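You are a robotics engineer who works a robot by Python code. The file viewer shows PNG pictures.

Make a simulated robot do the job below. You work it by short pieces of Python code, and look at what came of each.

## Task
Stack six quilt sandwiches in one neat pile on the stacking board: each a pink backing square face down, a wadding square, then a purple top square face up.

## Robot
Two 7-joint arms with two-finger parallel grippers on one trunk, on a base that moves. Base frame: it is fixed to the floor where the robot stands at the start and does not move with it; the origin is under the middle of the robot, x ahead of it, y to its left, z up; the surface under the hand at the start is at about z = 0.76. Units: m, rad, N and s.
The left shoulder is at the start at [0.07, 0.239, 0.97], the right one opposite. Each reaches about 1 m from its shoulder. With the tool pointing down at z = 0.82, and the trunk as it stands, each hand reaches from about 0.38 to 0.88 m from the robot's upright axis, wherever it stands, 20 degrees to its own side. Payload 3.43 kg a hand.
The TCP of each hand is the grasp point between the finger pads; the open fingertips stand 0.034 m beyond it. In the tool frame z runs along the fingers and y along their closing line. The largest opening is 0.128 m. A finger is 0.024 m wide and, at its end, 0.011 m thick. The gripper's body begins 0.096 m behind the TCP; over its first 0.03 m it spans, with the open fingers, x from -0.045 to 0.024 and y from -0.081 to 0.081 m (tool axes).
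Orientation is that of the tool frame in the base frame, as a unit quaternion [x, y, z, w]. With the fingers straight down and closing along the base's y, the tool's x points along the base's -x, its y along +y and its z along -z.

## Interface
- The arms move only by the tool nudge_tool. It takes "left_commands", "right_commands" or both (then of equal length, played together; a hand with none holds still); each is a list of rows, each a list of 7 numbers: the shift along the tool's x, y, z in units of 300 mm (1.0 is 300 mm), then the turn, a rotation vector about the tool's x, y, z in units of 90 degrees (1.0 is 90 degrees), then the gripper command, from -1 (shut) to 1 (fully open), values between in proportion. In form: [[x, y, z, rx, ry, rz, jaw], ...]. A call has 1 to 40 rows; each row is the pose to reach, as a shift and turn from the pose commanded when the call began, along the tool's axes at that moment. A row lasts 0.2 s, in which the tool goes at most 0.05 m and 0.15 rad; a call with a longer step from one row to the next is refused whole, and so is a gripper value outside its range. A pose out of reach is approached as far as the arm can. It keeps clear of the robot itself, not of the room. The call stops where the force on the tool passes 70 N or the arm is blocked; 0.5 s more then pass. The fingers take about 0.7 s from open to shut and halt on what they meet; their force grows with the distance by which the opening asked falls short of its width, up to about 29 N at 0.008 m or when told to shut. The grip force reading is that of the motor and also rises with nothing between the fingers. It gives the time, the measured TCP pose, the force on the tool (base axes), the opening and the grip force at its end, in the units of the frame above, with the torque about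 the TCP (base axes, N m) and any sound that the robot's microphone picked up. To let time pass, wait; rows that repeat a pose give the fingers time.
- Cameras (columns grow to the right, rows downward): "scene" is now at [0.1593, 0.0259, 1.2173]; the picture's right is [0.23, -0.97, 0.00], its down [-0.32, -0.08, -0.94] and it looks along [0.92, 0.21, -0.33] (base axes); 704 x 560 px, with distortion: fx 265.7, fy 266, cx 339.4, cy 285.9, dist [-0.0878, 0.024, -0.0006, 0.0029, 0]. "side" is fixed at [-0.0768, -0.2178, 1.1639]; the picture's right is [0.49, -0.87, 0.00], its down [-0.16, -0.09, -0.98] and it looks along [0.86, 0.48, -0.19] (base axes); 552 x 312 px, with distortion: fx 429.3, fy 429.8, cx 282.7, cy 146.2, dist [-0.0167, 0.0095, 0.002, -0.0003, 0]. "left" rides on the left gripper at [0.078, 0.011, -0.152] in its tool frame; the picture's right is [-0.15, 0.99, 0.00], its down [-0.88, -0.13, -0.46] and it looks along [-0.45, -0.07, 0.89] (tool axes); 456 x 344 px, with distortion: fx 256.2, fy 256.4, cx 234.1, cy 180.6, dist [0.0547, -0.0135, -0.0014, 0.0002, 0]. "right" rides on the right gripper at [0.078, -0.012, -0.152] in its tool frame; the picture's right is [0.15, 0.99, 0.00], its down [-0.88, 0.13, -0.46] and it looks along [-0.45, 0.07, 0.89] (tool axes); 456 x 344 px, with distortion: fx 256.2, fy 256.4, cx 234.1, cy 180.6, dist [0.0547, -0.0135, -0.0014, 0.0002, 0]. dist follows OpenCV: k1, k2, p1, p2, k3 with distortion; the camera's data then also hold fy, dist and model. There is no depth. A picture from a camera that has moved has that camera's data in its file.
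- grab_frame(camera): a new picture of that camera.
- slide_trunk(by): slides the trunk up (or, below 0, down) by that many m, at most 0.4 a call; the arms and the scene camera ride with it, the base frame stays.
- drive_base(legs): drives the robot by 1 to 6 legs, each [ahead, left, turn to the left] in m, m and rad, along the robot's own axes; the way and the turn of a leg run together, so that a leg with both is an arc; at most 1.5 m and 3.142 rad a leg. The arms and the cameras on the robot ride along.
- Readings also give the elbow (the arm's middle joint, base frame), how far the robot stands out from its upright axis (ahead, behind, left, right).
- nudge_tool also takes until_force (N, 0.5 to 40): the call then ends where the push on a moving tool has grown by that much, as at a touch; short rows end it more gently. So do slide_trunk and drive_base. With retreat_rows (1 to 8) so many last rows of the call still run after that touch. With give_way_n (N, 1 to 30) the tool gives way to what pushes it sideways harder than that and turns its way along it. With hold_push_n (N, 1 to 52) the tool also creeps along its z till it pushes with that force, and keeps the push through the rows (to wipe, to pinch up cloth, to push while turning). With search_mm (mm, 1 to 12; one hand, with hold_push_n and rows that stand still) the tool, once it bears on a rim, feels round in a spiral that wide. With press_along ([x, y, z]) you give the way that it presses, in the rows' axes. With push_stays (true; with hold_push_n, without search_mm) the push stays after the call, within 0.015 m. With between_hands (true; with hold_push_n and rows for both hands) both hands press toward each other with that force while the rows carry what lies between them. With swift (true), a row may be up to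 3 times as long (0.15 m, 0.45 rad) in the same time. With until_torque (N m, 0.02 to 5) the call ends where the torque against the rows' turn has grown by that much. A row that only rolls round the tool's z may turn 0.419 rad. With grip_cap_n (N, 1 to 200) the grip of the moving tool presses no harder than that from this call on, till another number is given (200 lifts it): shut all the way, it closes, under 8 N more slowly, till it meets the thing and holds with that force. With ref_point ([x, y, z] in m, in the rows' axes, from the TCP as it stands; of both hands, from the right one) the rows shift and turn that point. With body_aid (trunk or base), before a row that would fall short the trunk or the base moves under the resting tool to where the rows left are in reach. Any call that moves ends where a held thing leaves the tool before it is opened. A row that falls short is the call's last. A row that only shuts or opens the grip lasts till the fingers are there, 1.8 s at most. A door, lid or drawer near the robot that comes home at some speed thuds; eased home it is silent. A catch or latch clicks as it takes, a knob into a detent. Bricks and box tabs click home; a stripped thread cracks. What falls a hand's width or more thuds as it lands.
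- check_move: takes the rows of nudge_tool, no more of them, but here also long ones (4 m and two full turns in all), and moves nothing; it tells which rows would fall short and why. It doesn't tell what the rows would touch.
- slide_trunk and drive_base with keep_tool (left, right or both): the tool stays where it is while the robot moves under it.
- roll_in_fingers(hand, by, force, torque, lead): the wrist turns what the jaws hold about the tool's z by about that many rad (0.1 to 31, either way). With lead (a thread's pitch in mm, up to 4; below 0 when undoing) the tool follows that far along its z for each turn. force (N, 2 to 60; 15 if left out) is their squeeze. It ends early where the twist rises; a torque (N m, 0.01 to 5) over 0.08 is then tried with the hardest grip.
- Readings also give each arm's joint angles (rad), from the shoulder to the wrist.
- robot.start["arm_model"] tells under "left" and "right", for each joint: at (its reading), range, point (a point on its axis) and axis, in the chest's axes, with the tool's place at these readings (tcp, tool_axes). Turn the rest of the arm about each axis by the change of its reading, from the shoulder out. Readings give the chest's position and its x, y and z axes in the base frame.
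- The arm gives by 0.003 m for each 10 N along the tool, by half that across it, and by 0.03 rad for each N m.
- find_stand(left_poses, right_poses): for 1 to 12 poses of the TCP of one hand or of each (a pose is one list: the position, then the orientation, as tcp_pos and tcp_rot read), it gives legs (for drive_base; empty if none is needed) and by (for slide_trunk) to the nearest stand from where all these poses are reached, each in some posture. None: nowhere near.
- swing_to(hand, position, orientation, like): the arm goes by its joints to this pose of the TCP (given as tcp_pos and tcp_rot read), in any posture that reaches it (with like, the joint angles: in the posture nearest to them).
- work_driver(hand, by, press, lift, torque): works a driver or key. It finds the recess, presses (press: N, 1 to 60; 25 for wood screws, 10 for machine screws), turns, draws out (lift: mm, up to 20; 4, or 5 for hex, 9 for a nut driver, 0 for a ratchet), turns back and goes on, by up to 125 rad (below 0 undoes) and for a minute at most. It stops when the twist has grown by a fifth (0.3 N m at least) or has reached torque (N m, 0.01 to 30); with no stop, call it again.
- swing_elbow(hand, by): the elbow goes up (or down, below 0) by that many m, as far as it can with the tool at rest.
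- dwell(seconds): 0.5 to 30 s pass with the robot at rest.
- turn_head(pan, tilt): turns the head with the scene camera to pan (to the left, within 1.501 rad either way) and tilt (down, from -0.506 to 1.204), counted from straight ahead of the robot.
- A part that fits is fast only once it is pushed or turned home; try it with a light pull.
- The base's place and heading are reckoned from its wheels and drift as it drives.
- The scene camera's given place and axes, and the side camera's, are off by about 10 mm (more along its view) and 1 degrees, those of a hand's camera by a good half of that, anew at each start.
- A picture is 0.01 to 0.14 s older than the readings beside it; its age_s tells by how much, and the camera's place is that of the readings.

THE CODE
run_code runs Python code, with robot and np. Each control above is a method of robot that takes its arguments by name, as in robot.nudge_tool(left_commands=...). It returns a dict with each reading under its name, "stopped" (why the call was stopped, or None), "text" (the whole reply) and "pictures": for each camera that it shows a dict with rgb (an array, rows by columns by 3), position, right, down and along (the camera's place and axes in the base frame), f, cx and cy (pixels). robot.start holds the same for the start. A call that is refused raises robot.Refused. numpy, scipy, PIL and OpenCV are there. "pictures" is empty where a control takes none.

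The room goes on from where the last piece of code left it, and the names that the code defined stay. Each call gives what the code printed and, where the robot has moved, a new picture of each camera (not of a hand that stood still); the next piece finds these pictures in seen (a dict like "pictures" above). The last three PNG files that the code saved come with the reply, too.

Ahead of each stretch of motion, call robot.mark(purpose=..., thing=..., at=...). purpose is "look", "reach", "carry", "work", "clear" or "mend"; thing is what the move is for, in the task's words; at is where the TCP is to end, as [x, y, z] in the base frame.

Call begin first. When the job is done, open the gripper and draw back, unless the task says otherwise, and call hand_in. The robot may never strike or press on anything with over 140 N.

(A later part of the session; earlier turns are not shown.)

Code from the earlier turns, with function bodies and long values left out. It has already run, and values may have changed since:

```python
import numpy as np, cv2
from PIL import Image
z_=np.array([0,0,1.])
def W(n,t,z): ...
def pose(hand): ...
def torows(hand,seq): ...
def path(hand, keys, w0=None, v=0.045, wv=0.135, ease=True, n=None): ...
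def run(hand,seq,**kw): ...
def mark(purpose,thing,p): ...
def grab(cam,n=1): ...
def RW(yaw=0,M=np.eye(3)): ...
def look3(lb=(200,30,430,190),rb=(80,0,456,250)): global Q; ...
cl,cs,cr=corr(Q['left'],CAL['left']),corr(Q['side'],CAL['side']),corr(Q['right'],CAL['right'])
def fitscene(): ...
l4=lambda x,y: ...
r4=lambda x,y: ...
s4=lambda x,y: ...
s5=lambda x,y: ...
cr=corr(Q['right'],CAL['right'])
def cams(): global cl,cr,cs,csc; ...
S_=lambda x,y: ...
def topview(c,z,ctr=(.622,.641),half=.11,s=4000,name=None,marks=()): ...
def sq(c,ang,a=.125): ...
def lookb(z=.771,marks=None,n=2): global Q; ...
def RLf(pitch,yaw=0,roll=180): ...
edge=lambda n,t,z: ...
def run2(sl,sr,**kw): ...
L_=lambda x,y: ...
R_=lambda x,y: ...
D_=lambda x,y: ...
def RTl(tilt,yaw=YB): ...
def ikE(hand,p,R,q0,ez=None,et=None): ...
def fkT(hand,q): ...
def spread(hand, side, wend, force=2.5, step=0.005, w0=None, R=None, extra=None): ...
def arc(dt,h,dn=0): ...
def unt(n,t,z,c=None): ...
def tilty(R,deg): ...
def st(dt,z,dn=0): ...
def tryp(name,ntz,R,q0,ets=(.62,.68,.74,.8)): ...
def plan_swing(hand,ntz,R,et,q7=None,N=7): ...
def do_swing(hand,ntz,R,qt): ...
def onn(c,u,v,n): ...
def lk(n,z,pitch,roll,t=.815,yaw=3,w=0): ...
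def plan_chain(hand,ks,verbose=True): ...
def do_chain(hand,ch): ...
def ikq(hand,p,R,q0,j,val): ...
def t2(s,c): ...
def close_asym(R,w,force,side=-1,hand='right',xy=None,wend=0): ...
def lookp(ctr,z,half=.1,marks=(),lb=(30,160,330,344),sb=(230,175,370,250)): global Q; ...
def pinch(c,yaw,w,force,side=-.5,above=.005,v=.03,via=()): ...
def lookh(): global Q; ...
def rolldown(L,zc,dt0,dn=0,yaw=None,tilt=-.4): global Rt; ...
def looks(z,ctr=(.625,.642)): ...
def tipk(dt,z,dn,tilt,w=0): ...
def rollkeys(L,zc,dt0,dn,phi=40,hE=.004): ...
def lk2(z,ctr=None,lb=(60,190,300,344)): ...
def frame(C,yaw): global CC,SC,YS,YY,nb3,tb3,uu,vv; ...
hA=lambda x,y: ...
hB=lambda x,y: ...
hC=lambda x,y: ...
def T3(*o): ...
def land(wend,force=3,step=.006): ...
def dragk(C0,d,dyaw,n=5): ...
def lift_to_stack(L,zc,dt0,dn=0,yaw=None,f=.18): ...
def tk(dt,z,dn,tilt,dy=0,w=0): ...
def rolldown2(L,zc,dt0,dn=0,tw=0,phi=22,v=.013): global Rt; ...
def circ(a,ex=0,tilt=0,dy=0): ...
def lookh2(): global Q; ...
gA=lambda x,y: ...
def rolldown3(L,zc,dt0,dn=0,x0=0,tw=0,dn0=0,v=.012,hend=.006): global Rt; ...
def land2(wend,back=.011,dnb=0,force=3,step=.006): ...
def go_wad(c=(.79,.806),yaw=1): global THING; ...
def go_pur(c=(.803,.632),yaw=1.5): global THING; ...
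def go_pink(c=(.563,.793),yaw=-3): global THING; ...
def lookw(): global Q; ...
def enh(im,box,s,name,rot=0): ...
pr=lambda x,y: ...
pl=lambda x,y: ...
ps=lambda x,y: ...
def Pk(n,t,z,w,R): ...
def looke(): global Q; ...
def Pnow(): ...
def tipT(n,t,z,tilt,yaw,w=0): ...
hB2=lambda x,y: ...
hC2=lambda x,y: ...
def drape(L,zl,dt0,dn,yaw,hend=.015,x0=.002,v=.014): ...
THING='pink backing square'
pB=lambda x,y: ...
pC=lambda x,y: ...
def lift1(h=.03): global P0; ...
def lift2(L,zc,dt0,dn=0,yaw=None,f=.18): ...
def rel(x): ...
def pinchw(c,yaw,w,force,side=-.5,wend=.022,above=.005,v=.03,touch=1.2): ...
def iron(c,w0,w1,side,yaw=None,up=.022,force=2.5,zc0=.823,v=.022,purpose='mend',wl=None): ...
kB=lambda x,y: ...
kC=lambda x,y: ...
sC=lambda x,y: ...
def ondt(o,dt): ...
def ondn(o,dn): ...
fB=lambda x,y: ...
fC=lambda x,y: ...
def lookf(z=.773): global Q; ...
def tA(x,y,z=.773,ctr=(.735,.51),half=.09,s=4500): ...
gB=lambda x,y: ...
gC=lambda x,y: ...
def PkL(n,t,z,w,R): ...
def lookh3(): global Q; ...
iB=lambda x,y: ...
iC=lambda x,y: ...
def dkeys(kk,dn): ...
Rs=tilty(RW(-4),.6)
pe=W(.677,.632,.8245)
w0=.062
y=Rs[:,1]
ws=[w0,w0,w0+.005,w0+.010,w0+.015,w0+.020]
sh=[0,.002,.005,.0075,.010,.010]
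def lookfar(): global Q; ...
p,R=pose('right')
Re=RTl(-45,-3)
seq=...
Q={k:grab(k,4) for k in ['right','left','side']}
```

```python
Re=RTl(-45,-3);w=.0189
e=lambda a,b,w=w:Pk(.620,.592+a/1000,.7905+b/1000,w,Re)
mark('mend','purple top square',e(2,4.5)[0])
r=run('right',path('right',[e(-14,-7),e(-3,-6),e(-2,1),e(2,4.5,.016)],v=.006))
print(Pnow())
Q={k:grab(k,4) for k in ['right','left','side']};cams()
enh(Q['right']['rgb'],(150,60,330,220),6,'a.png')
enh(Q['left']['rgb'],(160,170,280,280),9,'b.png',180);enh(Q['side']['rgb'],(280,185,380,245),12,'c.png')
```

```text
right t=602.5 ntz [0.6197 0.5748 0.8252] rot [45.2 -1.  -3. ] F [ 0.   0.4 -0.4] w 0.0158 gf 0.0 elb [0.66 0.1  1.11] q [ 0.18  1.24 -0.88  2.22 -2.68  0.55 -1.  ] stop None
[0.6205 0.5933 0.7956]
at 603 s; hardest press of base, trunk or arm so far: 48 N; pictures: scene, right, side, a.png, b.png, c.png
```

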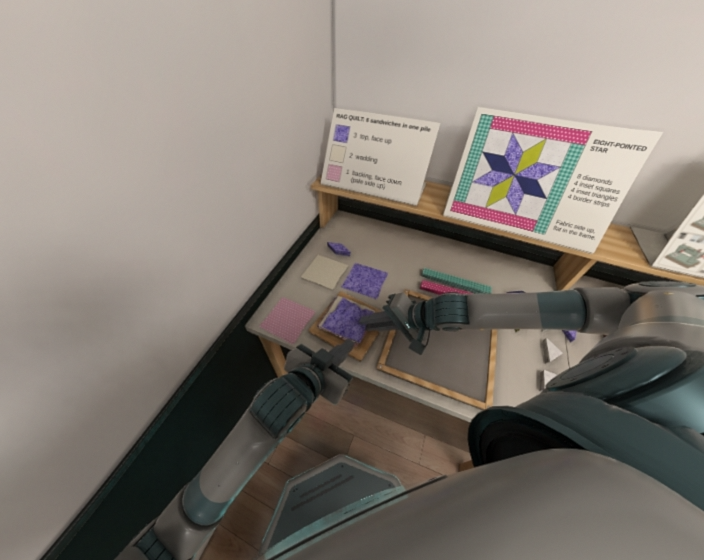

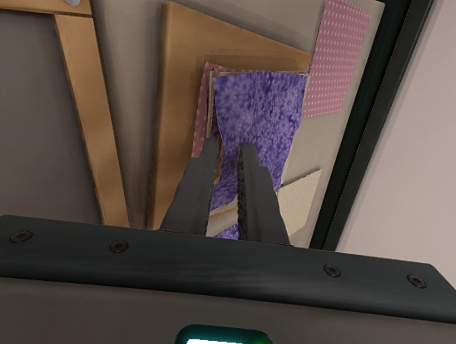

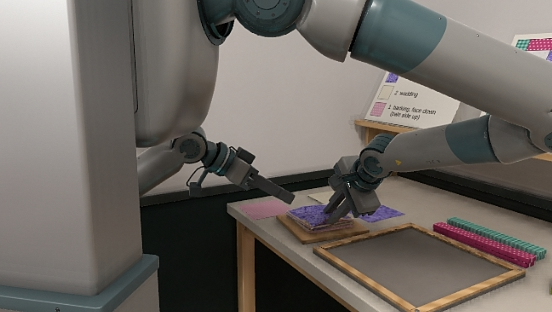

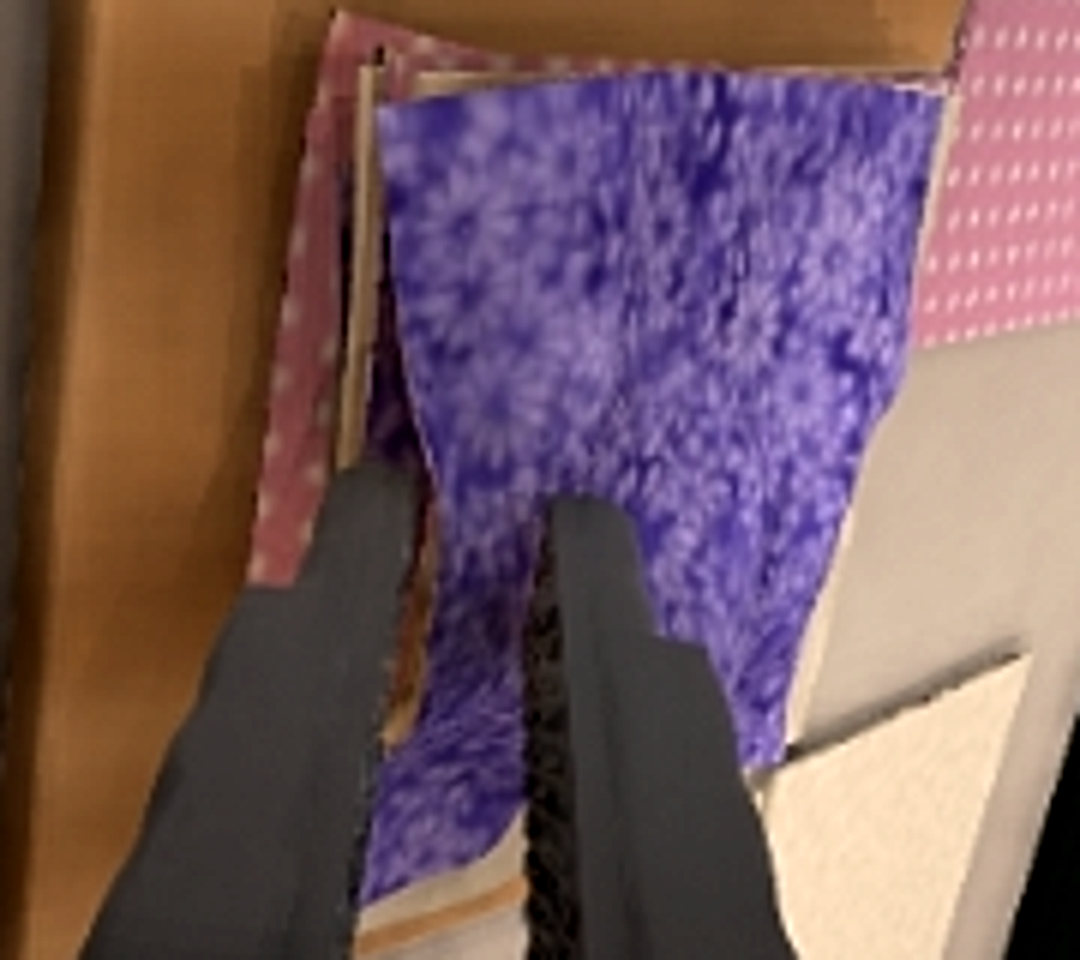

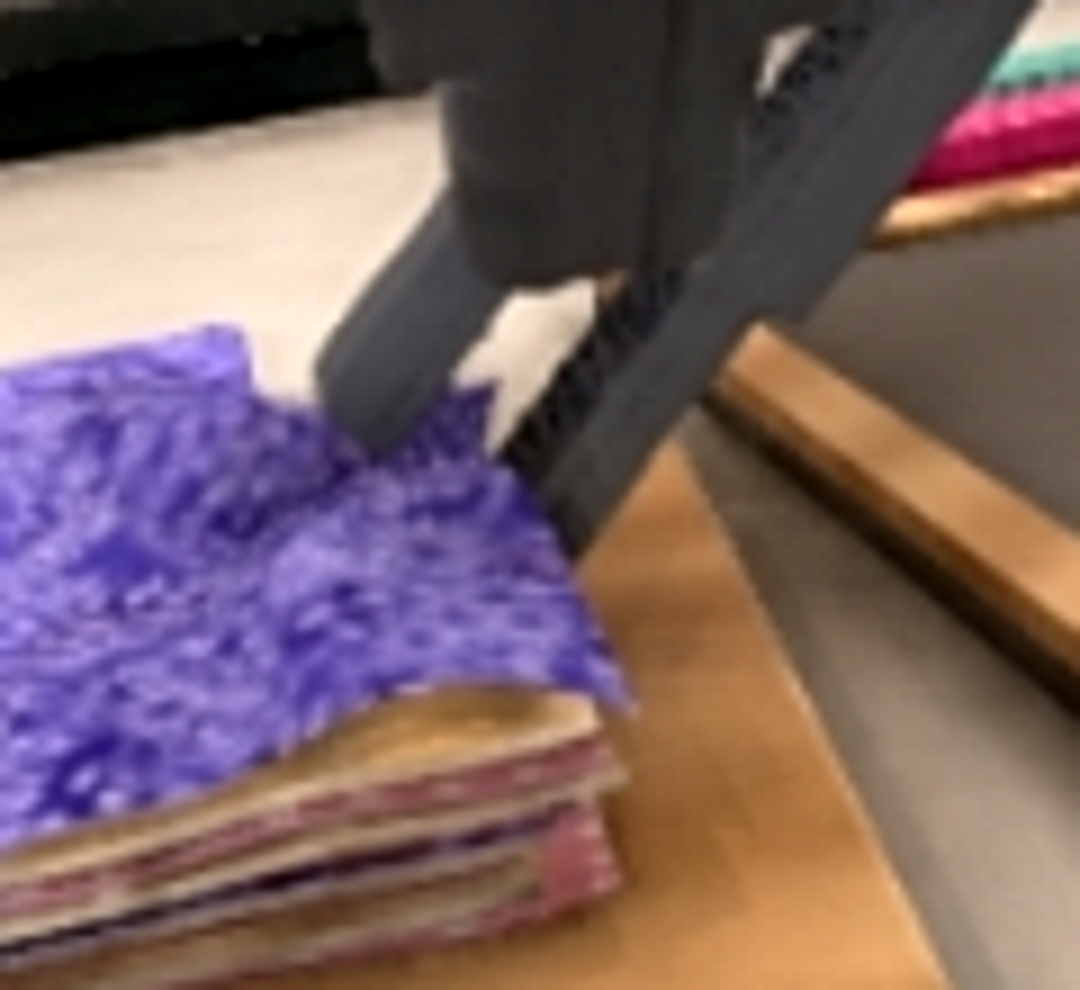

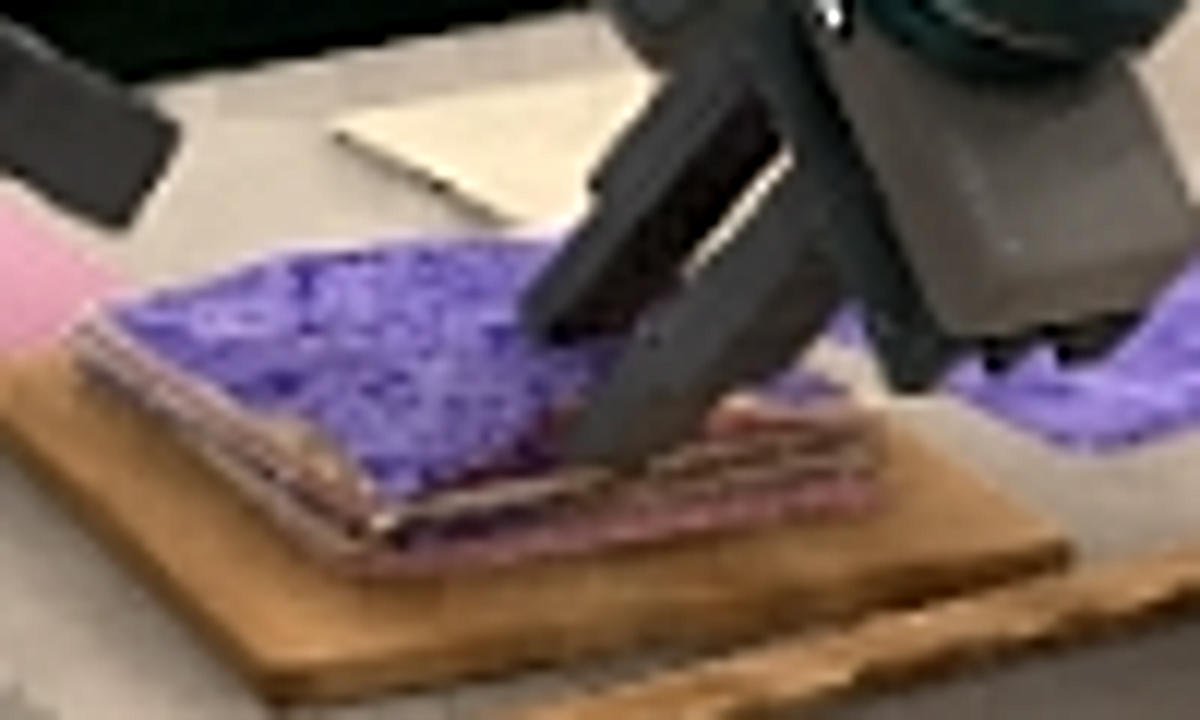

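```python
f=lambda a,b,wg,wc:(Pk(.620,.592+a/1000,.7905+b/1000,wg,Re)[0],Re,wc)
r=run('right',[f(2.5,4.7,.011,.012),f(3,5,.006,.007),f(3,5,.002,0),f(3,5,.002,0)])
print(Pnow())
Q={k:grab(k,4) for k in ['right','left','side']};cams()
enh(Q['right']['rgb'],(150,60,330,220),6,'a.png')
enh(Q['left']['rgb'],(160,170,280,280),9,'b.png',180);enh(Q['side']['rgb'],(280,185,380,245),12,'c.png')
```

```text
right t=603.4 ntz [0.6183 0.5723 0.8221] rot [44.6 -1.2 -2.8] F [0.3 0.2 0.6] w 0.0029 gf 28.8 elb [0.66 0.09 1.11] q [ 0.18  1.24 -0.88  2.22 -2.68  0.56 -1.01] stop None
[0.6195 0.5951 0.7969]
at 604 s; hardest press of base, trunk or arm so far: 48 N; pictures: scene, right, side, a.png, b.png, c.png
```

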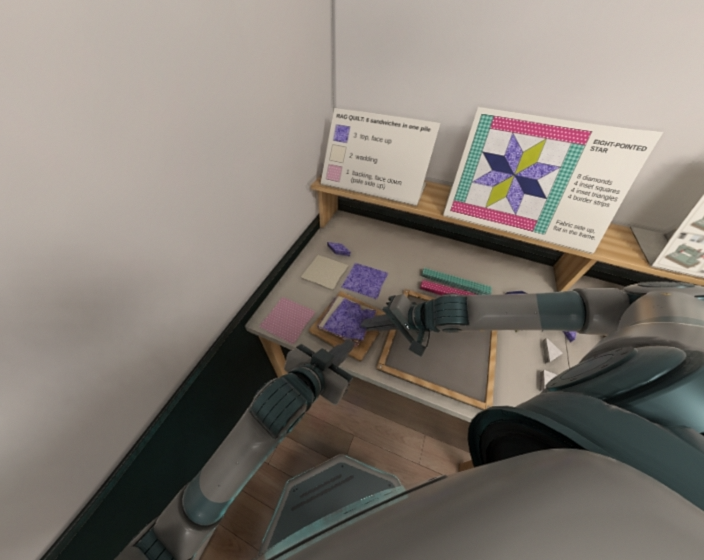

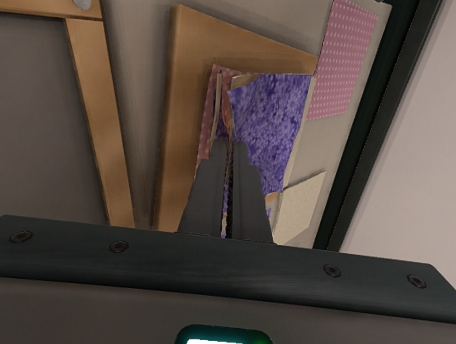

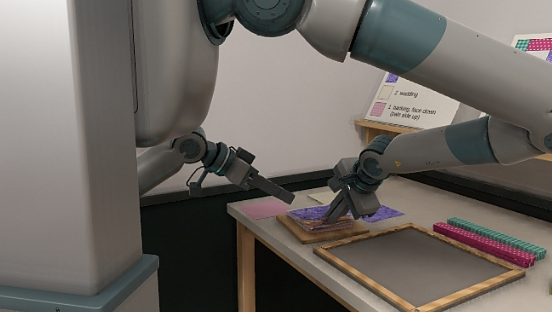

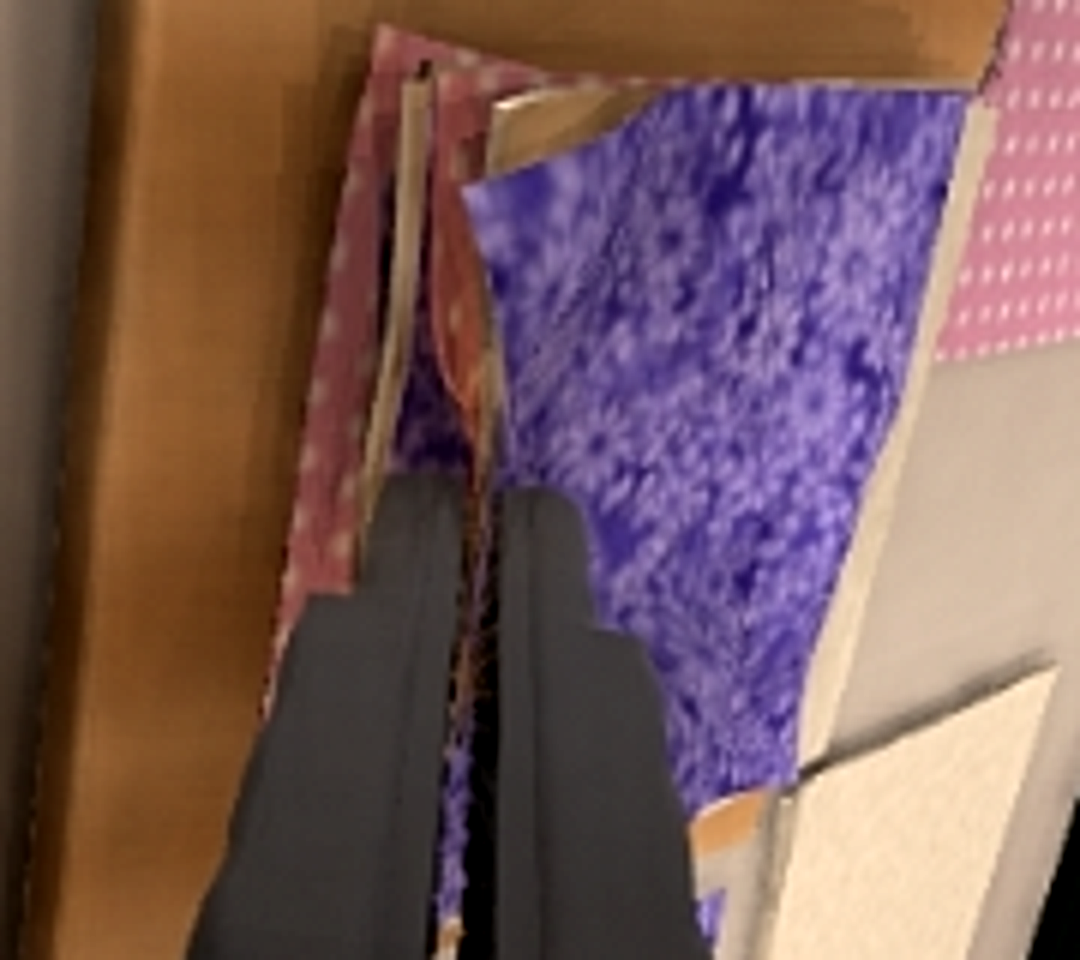

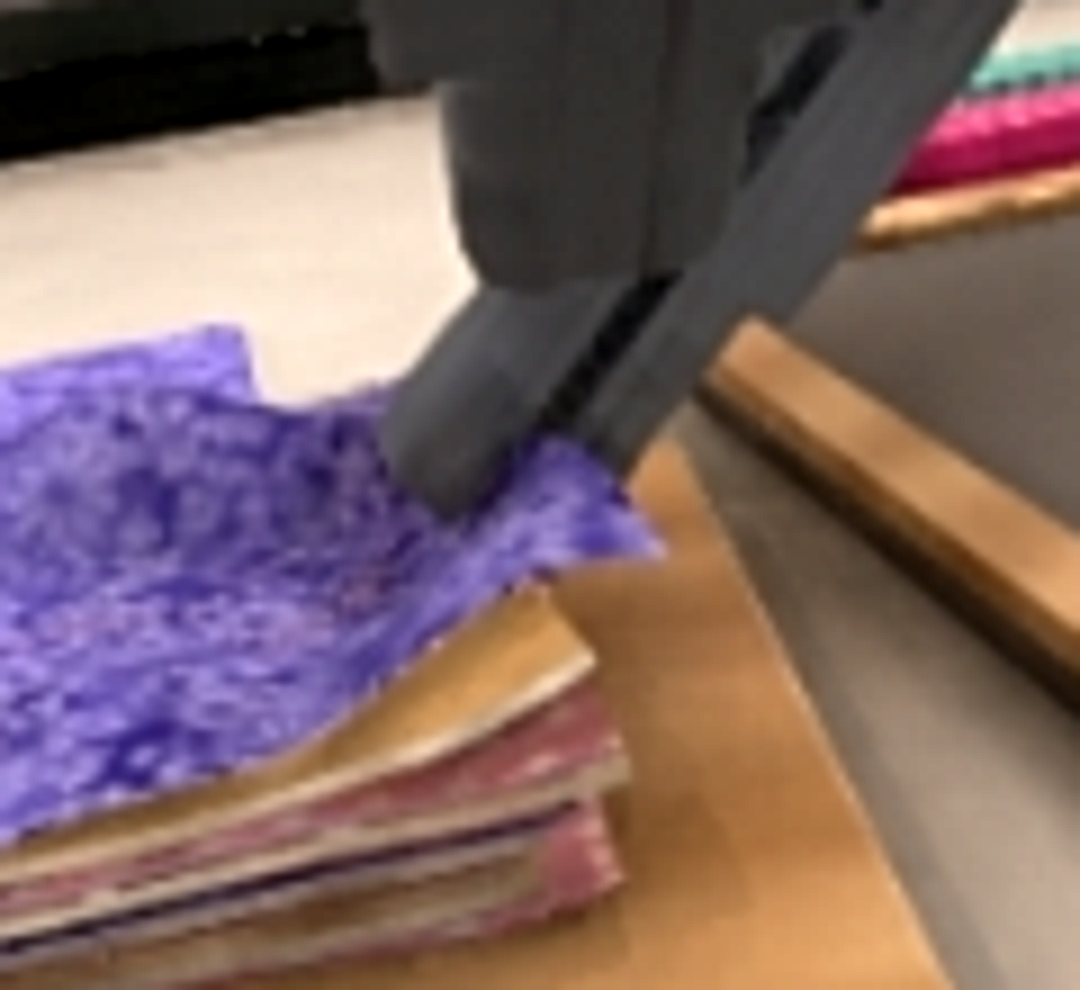

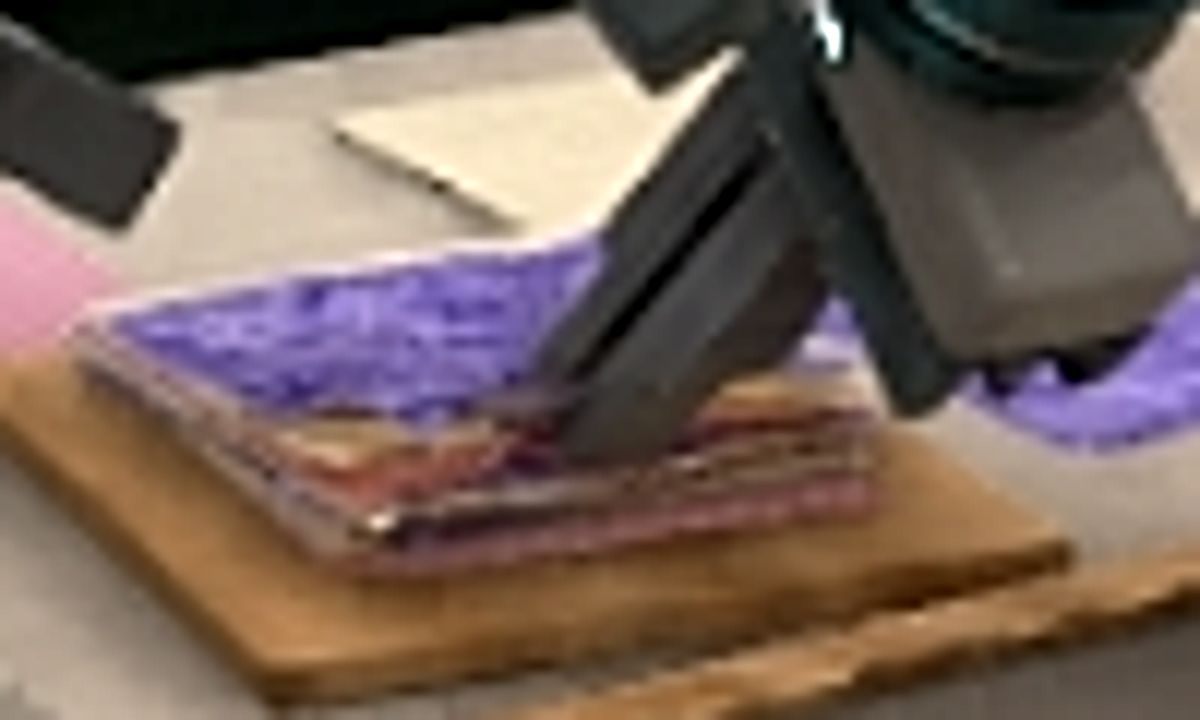

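```python
f=lambda t,z,wg,wc=None:(Pk(.620,t,z,wg,Re)[0],Re,wg if wc is None else wc)
r=run('right',[f(.5945,.797,.006,.007),f(.5935,.7975,.011),f(.591,.798,.012),f(.589,.7985,.012)])
print(Pnow())
def lke():
    global Q
    Q={k:grab(k,4) for k in ['right','left','side']};cams()
    enh(Q['right']['rgb'],(150,60,330,220),6,'a.png')
    enh(Q['left']['rgb'],(160,170,280,280),9,'b.png',180);enh(Q['side']['rgb'],(280,185,380,245),12,'c.png')
lke()
```

```text
right t=604.7 ntz [0.6198 0.5699 0.8253] rot [45.  -1.3 -2.9] F [-0.9  0.1  0.2] w 0.0123 gf 0.0 elb [0.66 0.09 1.11] q [ 0.17  1.25 -0.87  2.23 -2.69  0.55 -1.  ] stop None
[0.6209 0.5896 0.7969]
at 605 s; hardest press of base, trunk or arm so far: 48 N; pictures: scene, right, side, a.png, b.png, c.png
```

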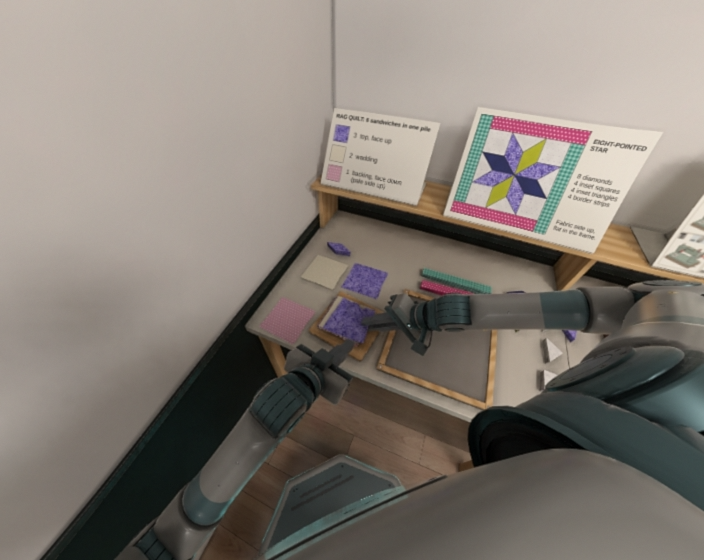

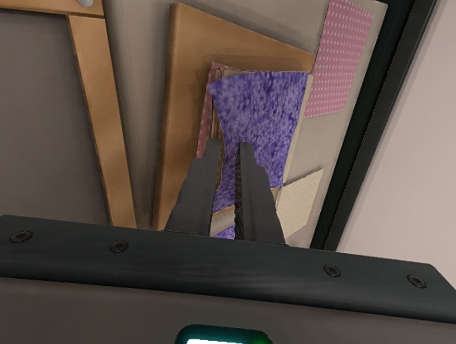

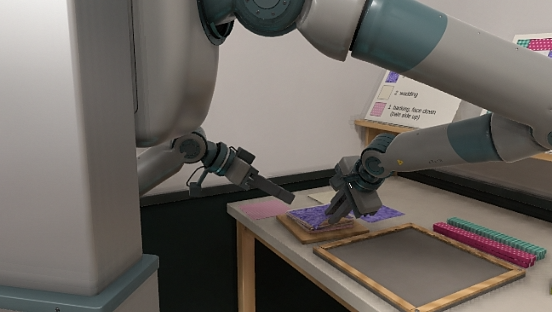

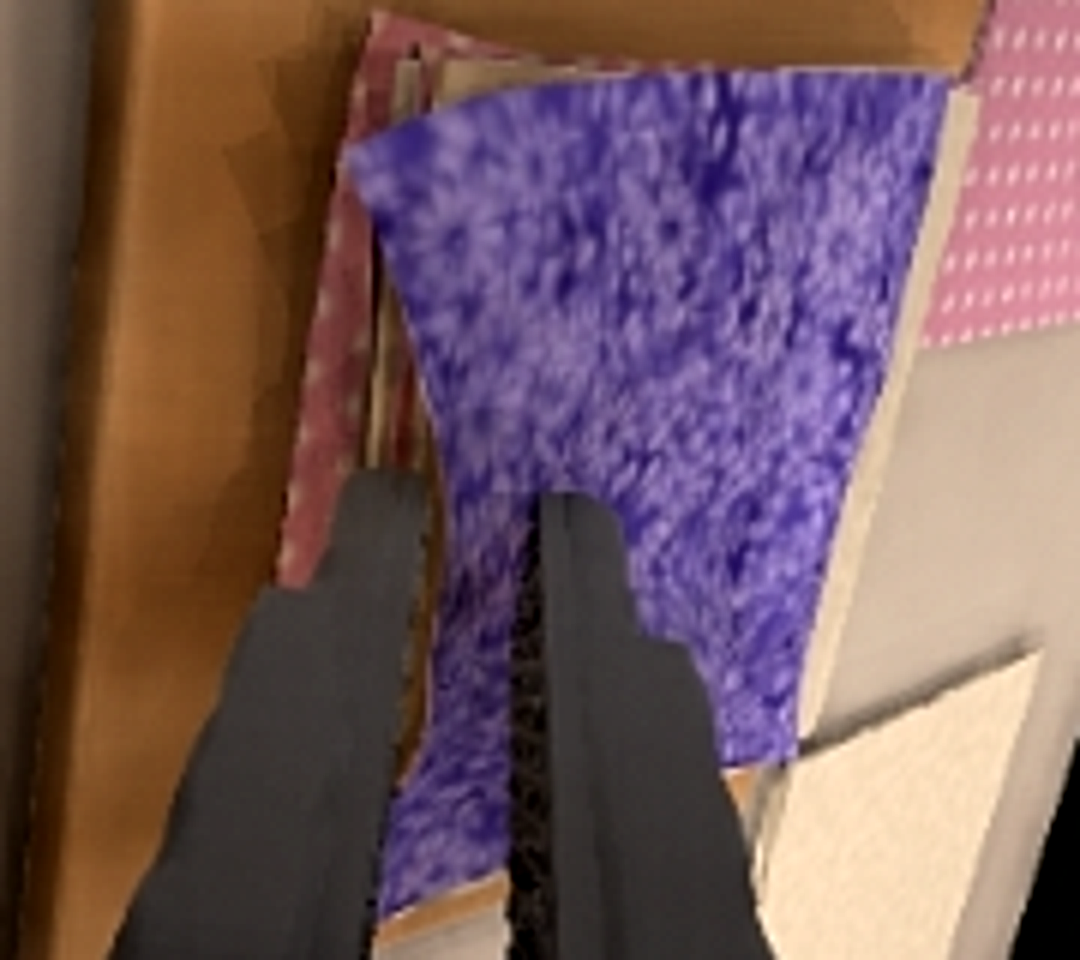

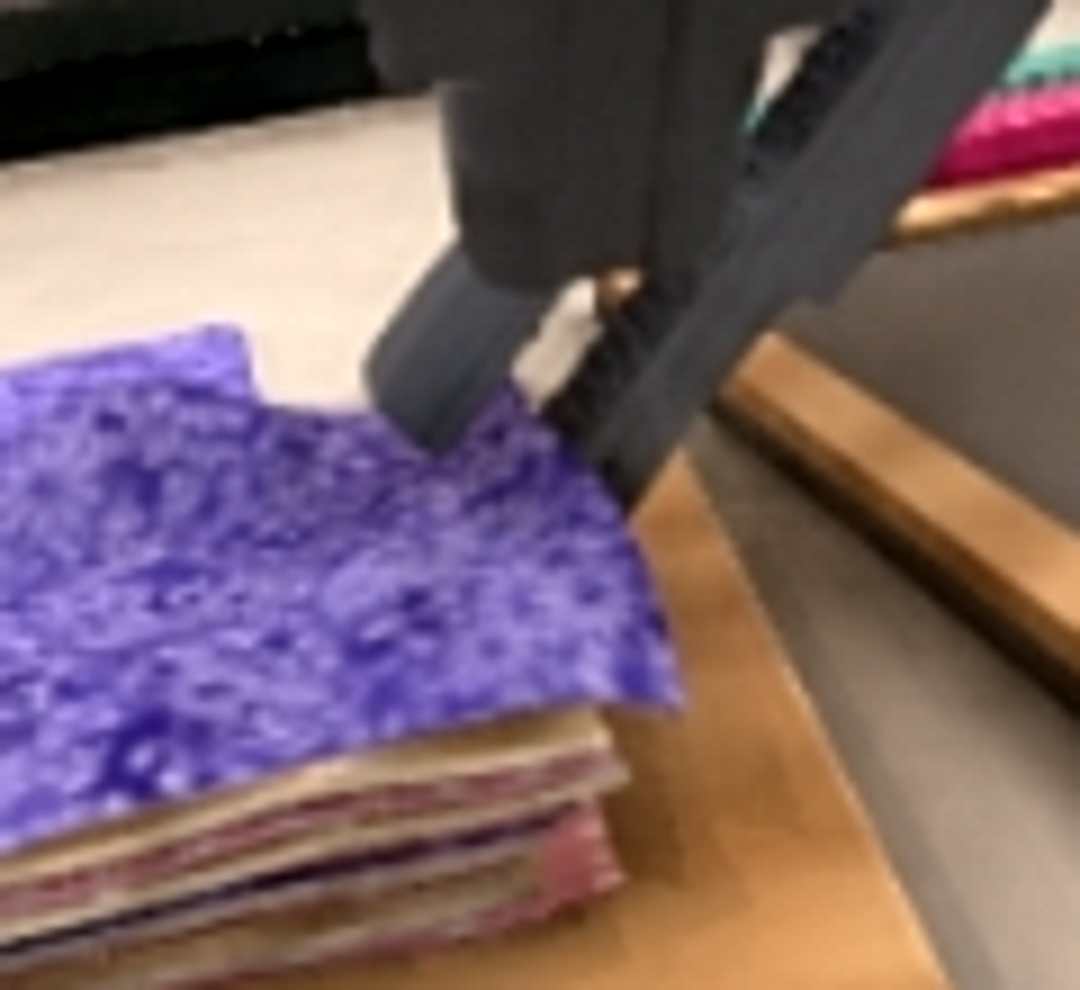

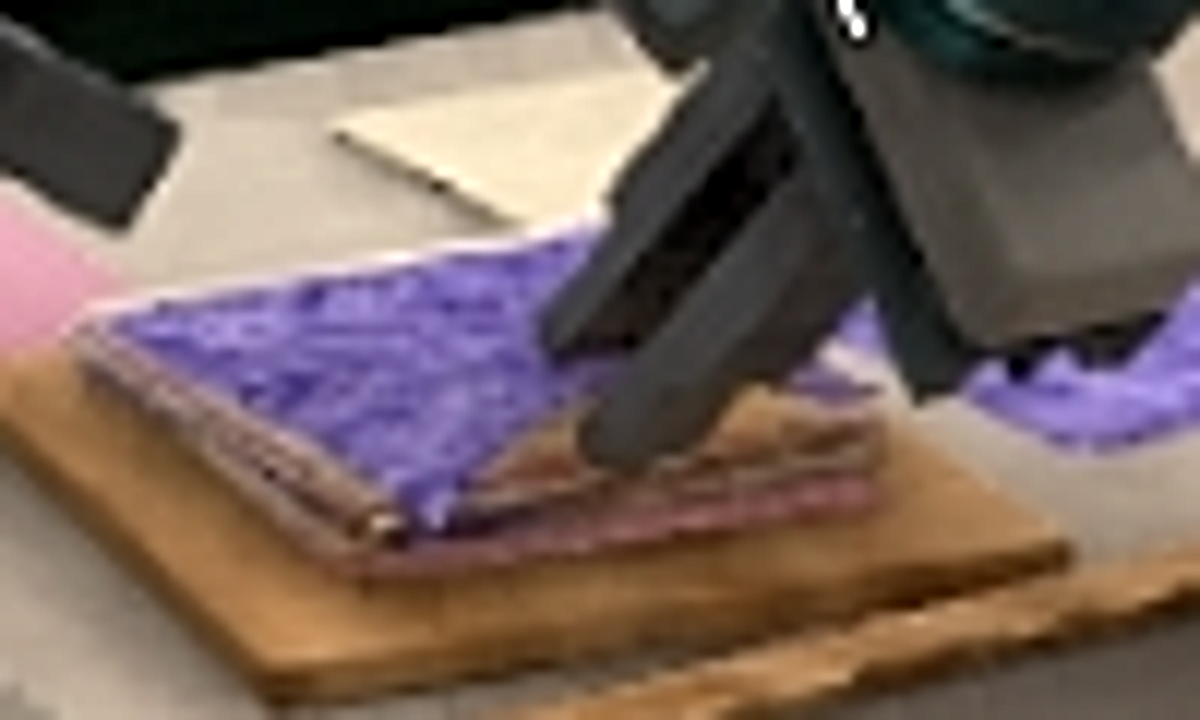

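```python
r=run('right',[f(.590,.799,.008,.009),f(.5905,.7995,.004,.005),f(.5905,.7995,.002,0),f(.5905,.7995,.002,0)])
print(Pnow())
lke()
```

```text
right t=605.9 ntz [0.6172 0.5659 0.8239] rot [45.  -1.1 -2.9] F [-1.2  0.3  0.2] w 0.0019 gf 29.1 elb [0.66 0.09 1.12] q [ 0.16  1.26 -0.87  2.23 -2.7   0.54 -0.99] stop None
[0.6183 0.5893 0.7992]
at 606 s; hardest press of base, trunk or arm so far: 48 N; pictures: scene, right, side, a.png, b.png, c.png
```

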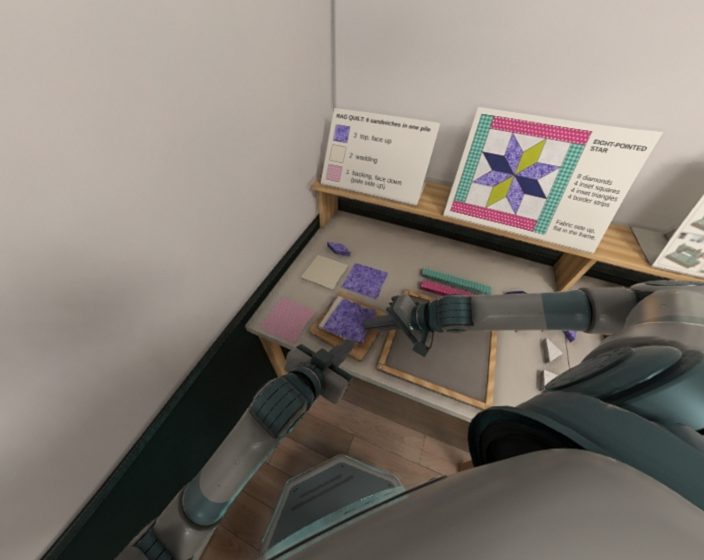

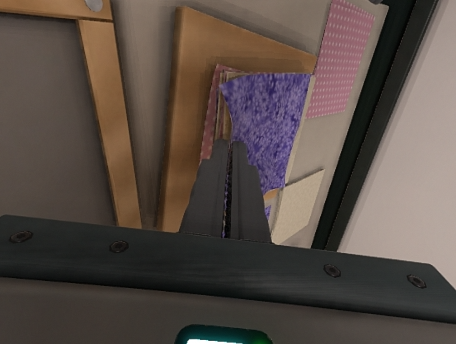

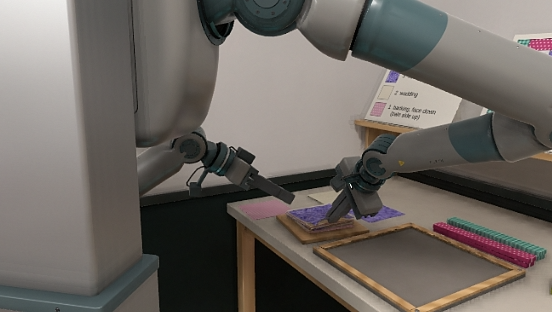

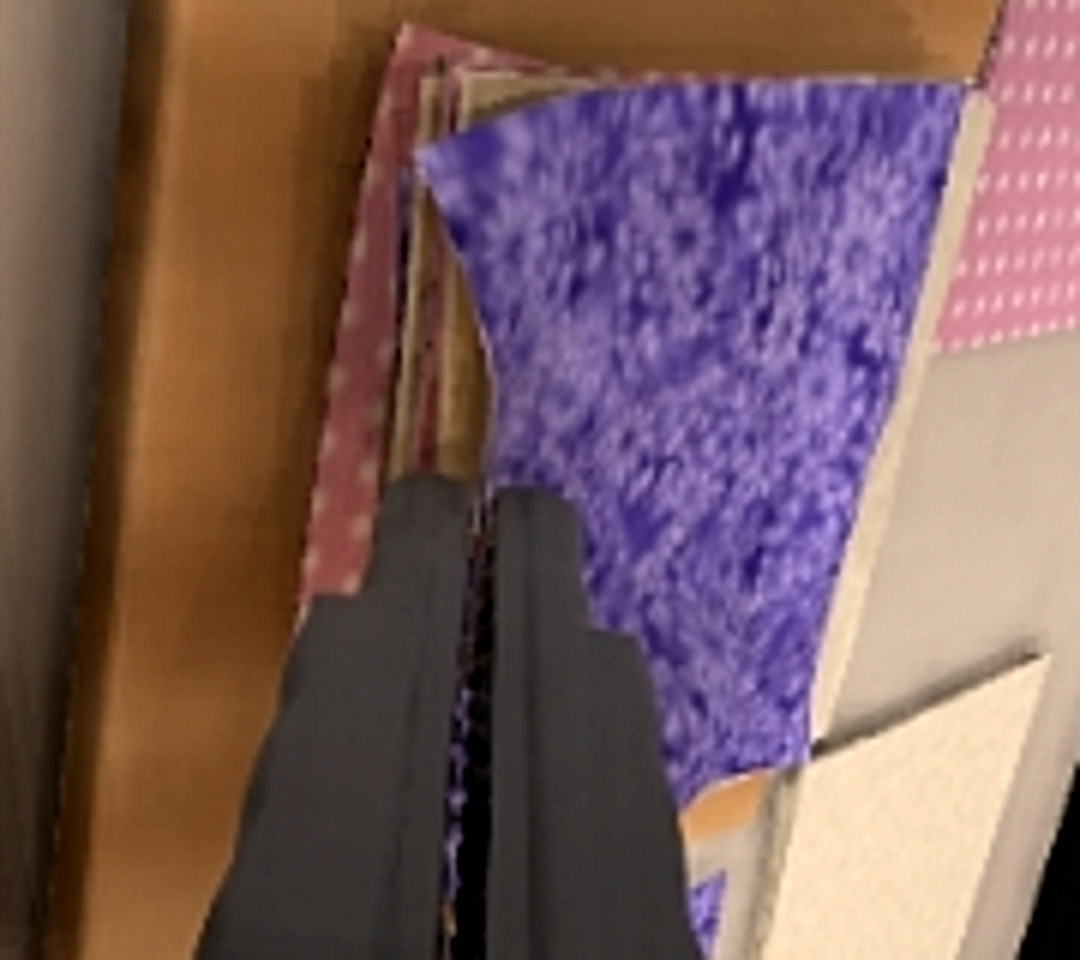

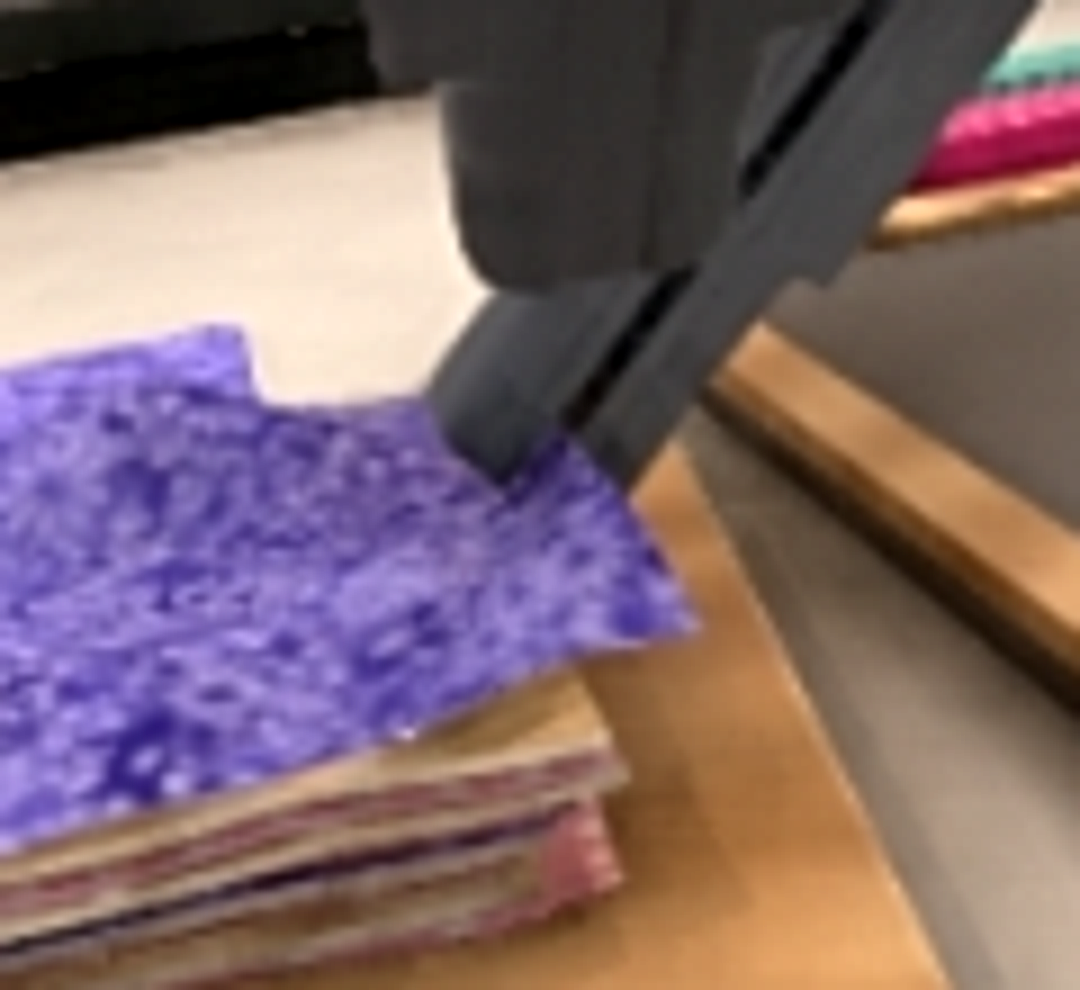

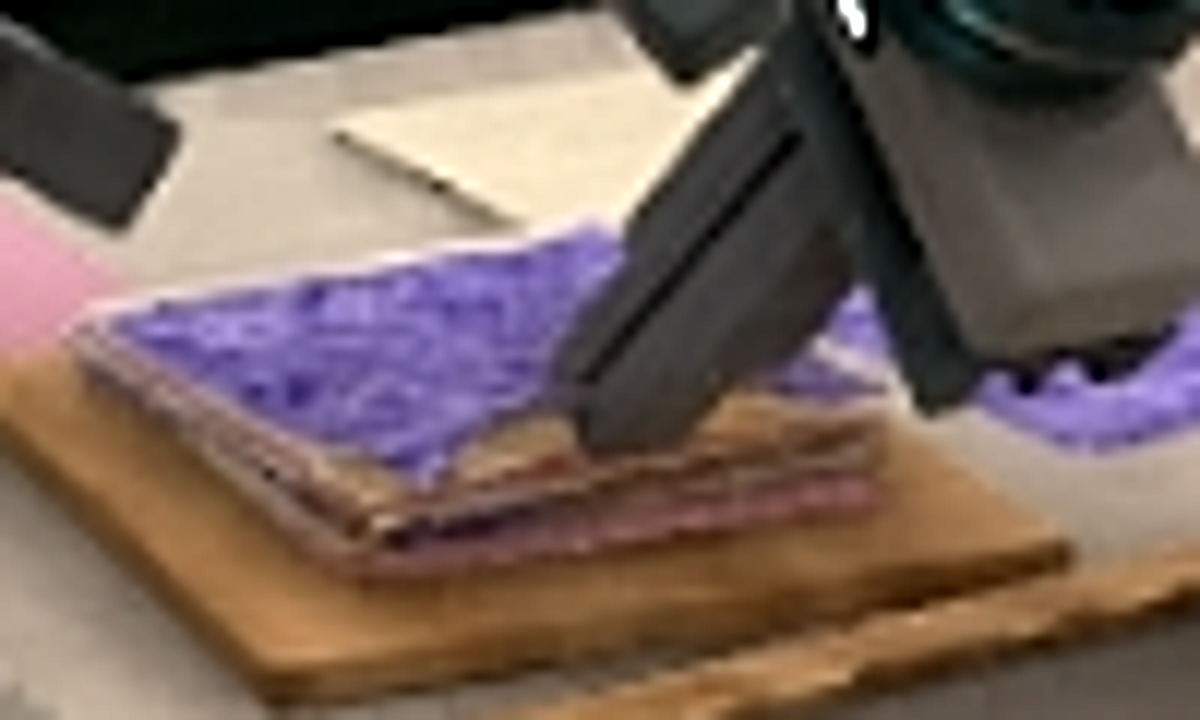

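```python
Q={k:grab(k,6) for k in ['right','left','side']};cams()
topview(cr,.7915,ctr=(.623,.654),half=.09,s=5000,name='a.png',marks=[sq(CC,YY,.123)])
topview(cl,.7915,ctr=(.623,.654),half=.09,s=5000,name='b.png',marks=[sq(CC,YY,.123)])
topview(cs,.7915,ctr=(.623,.654),half=.09,s=5000,name='c.png',marks=[sq(CC,YY,.123)])
```

```text
at 606 s; hardest press of base, trunk or arm so far: 48 N; pictures: a.png, b.png, c.png
```

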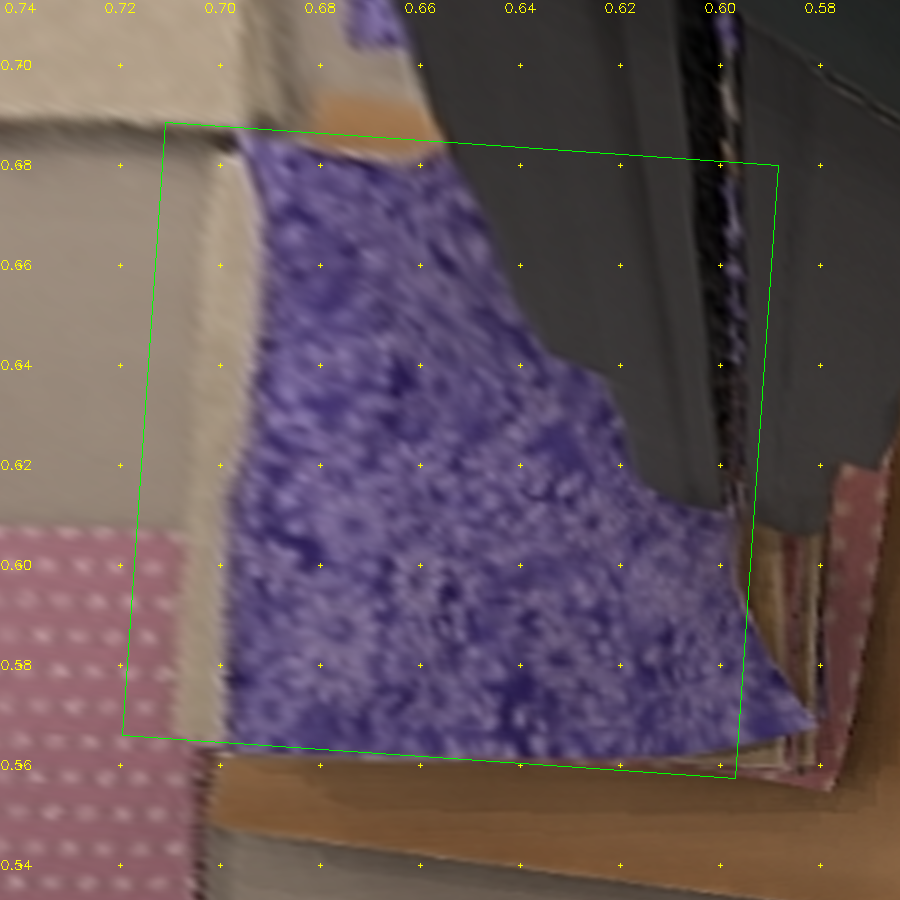

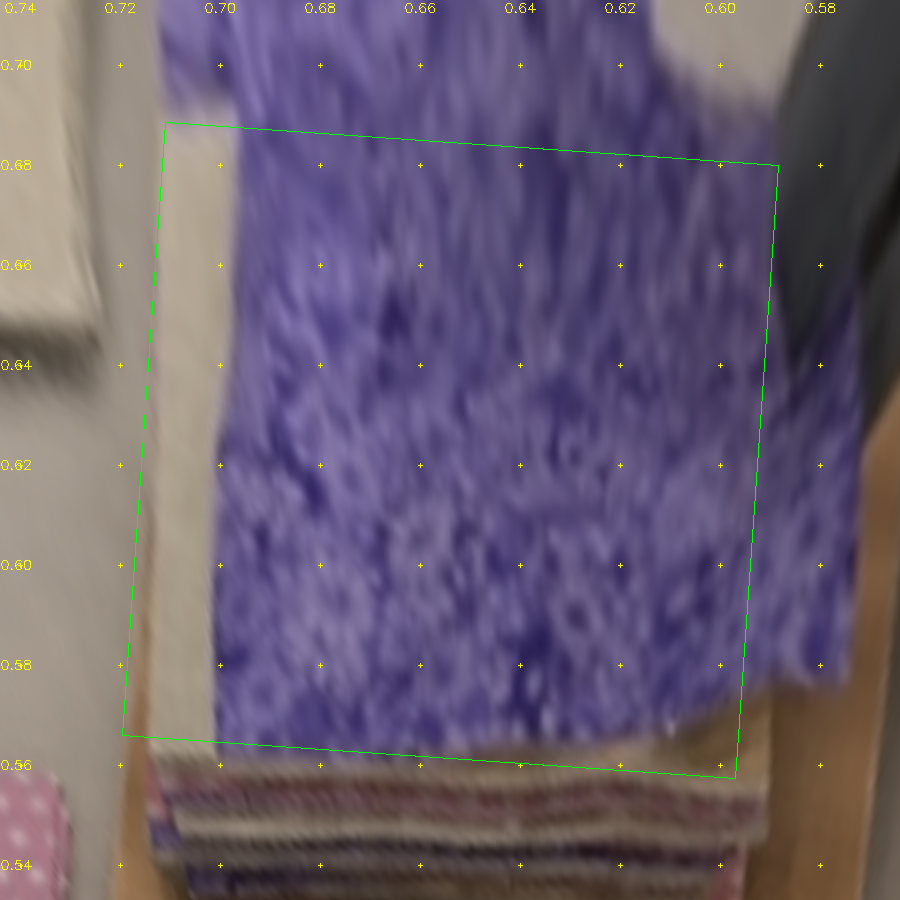

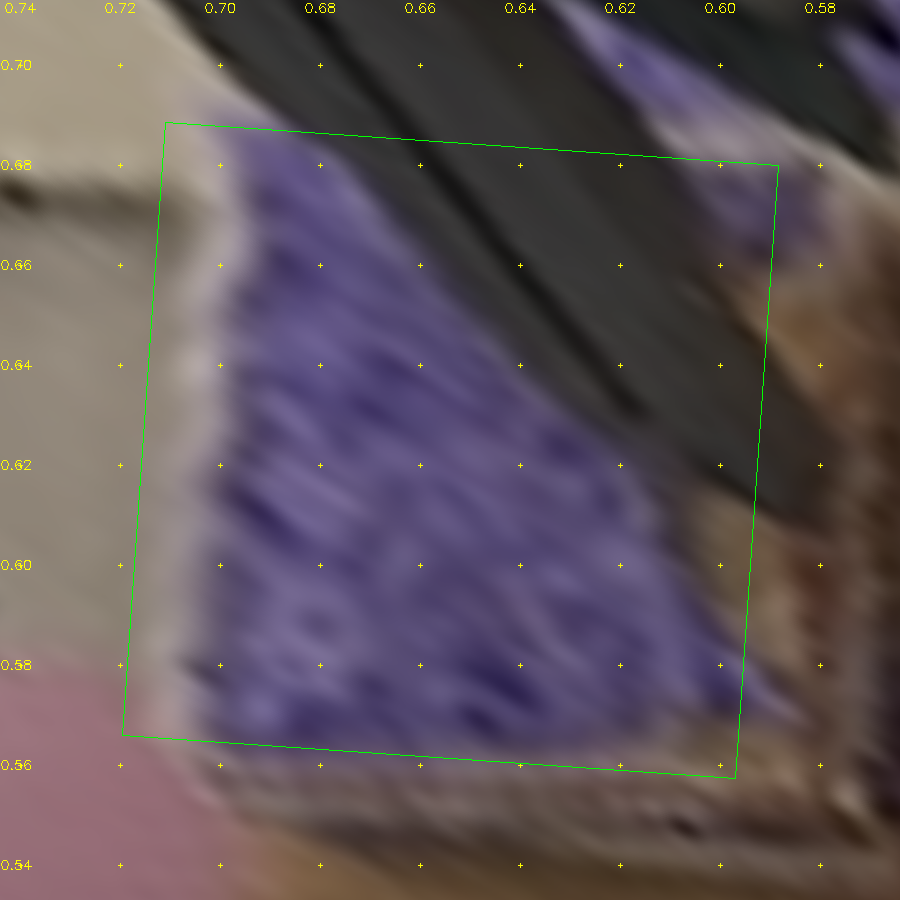

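```python
frame((.622,.6495),-2.7);zl=.7905;d0=.049;dn=-.001
print(rel(Pnow()))
ks=dkeys([(.101,.026,-40,0),(.083,.046,-30,0),(.060,.068,-22,0),(.035,.090,-16,0),(.014,.107,-13,0),(.002,.120,-12,0),(-.011,.125,-12,0)],dn)
mark('mend','purple top square',ks[-1][0])
seq=path('right',ks,w0=0,v=.016,wv=.1);c=robot.check_move(right_commands=torows('right',seq))['text'];print(c[:200]);assert 'every row' in c
r=run('right',seq);print(rel(Pnow()));lookh3()
```

```text
(np.float64(-0.0009), np.float64(-0.0603), np.float64(0.7992))
every row is in reach
right t=609.5 ntz [0.6245 0.7021 0.9499] rot [12.2 -0.3 -2.5] F [-0.5  0.  -0.1] w 0.0019 gf 29.2 elb [0.72 0.34 1.1 ] q [ 0.96  0.78 -0.98  2.05 -2.    1.67 -1.14] stop None
(np.float64(0.0), np.float64(0.059), np.float64(0.9165))
at 610 s; hardest press of base, trunk or arm so far: 48 N; pictures: scene, right, side, a.png, b.png, c.png
```

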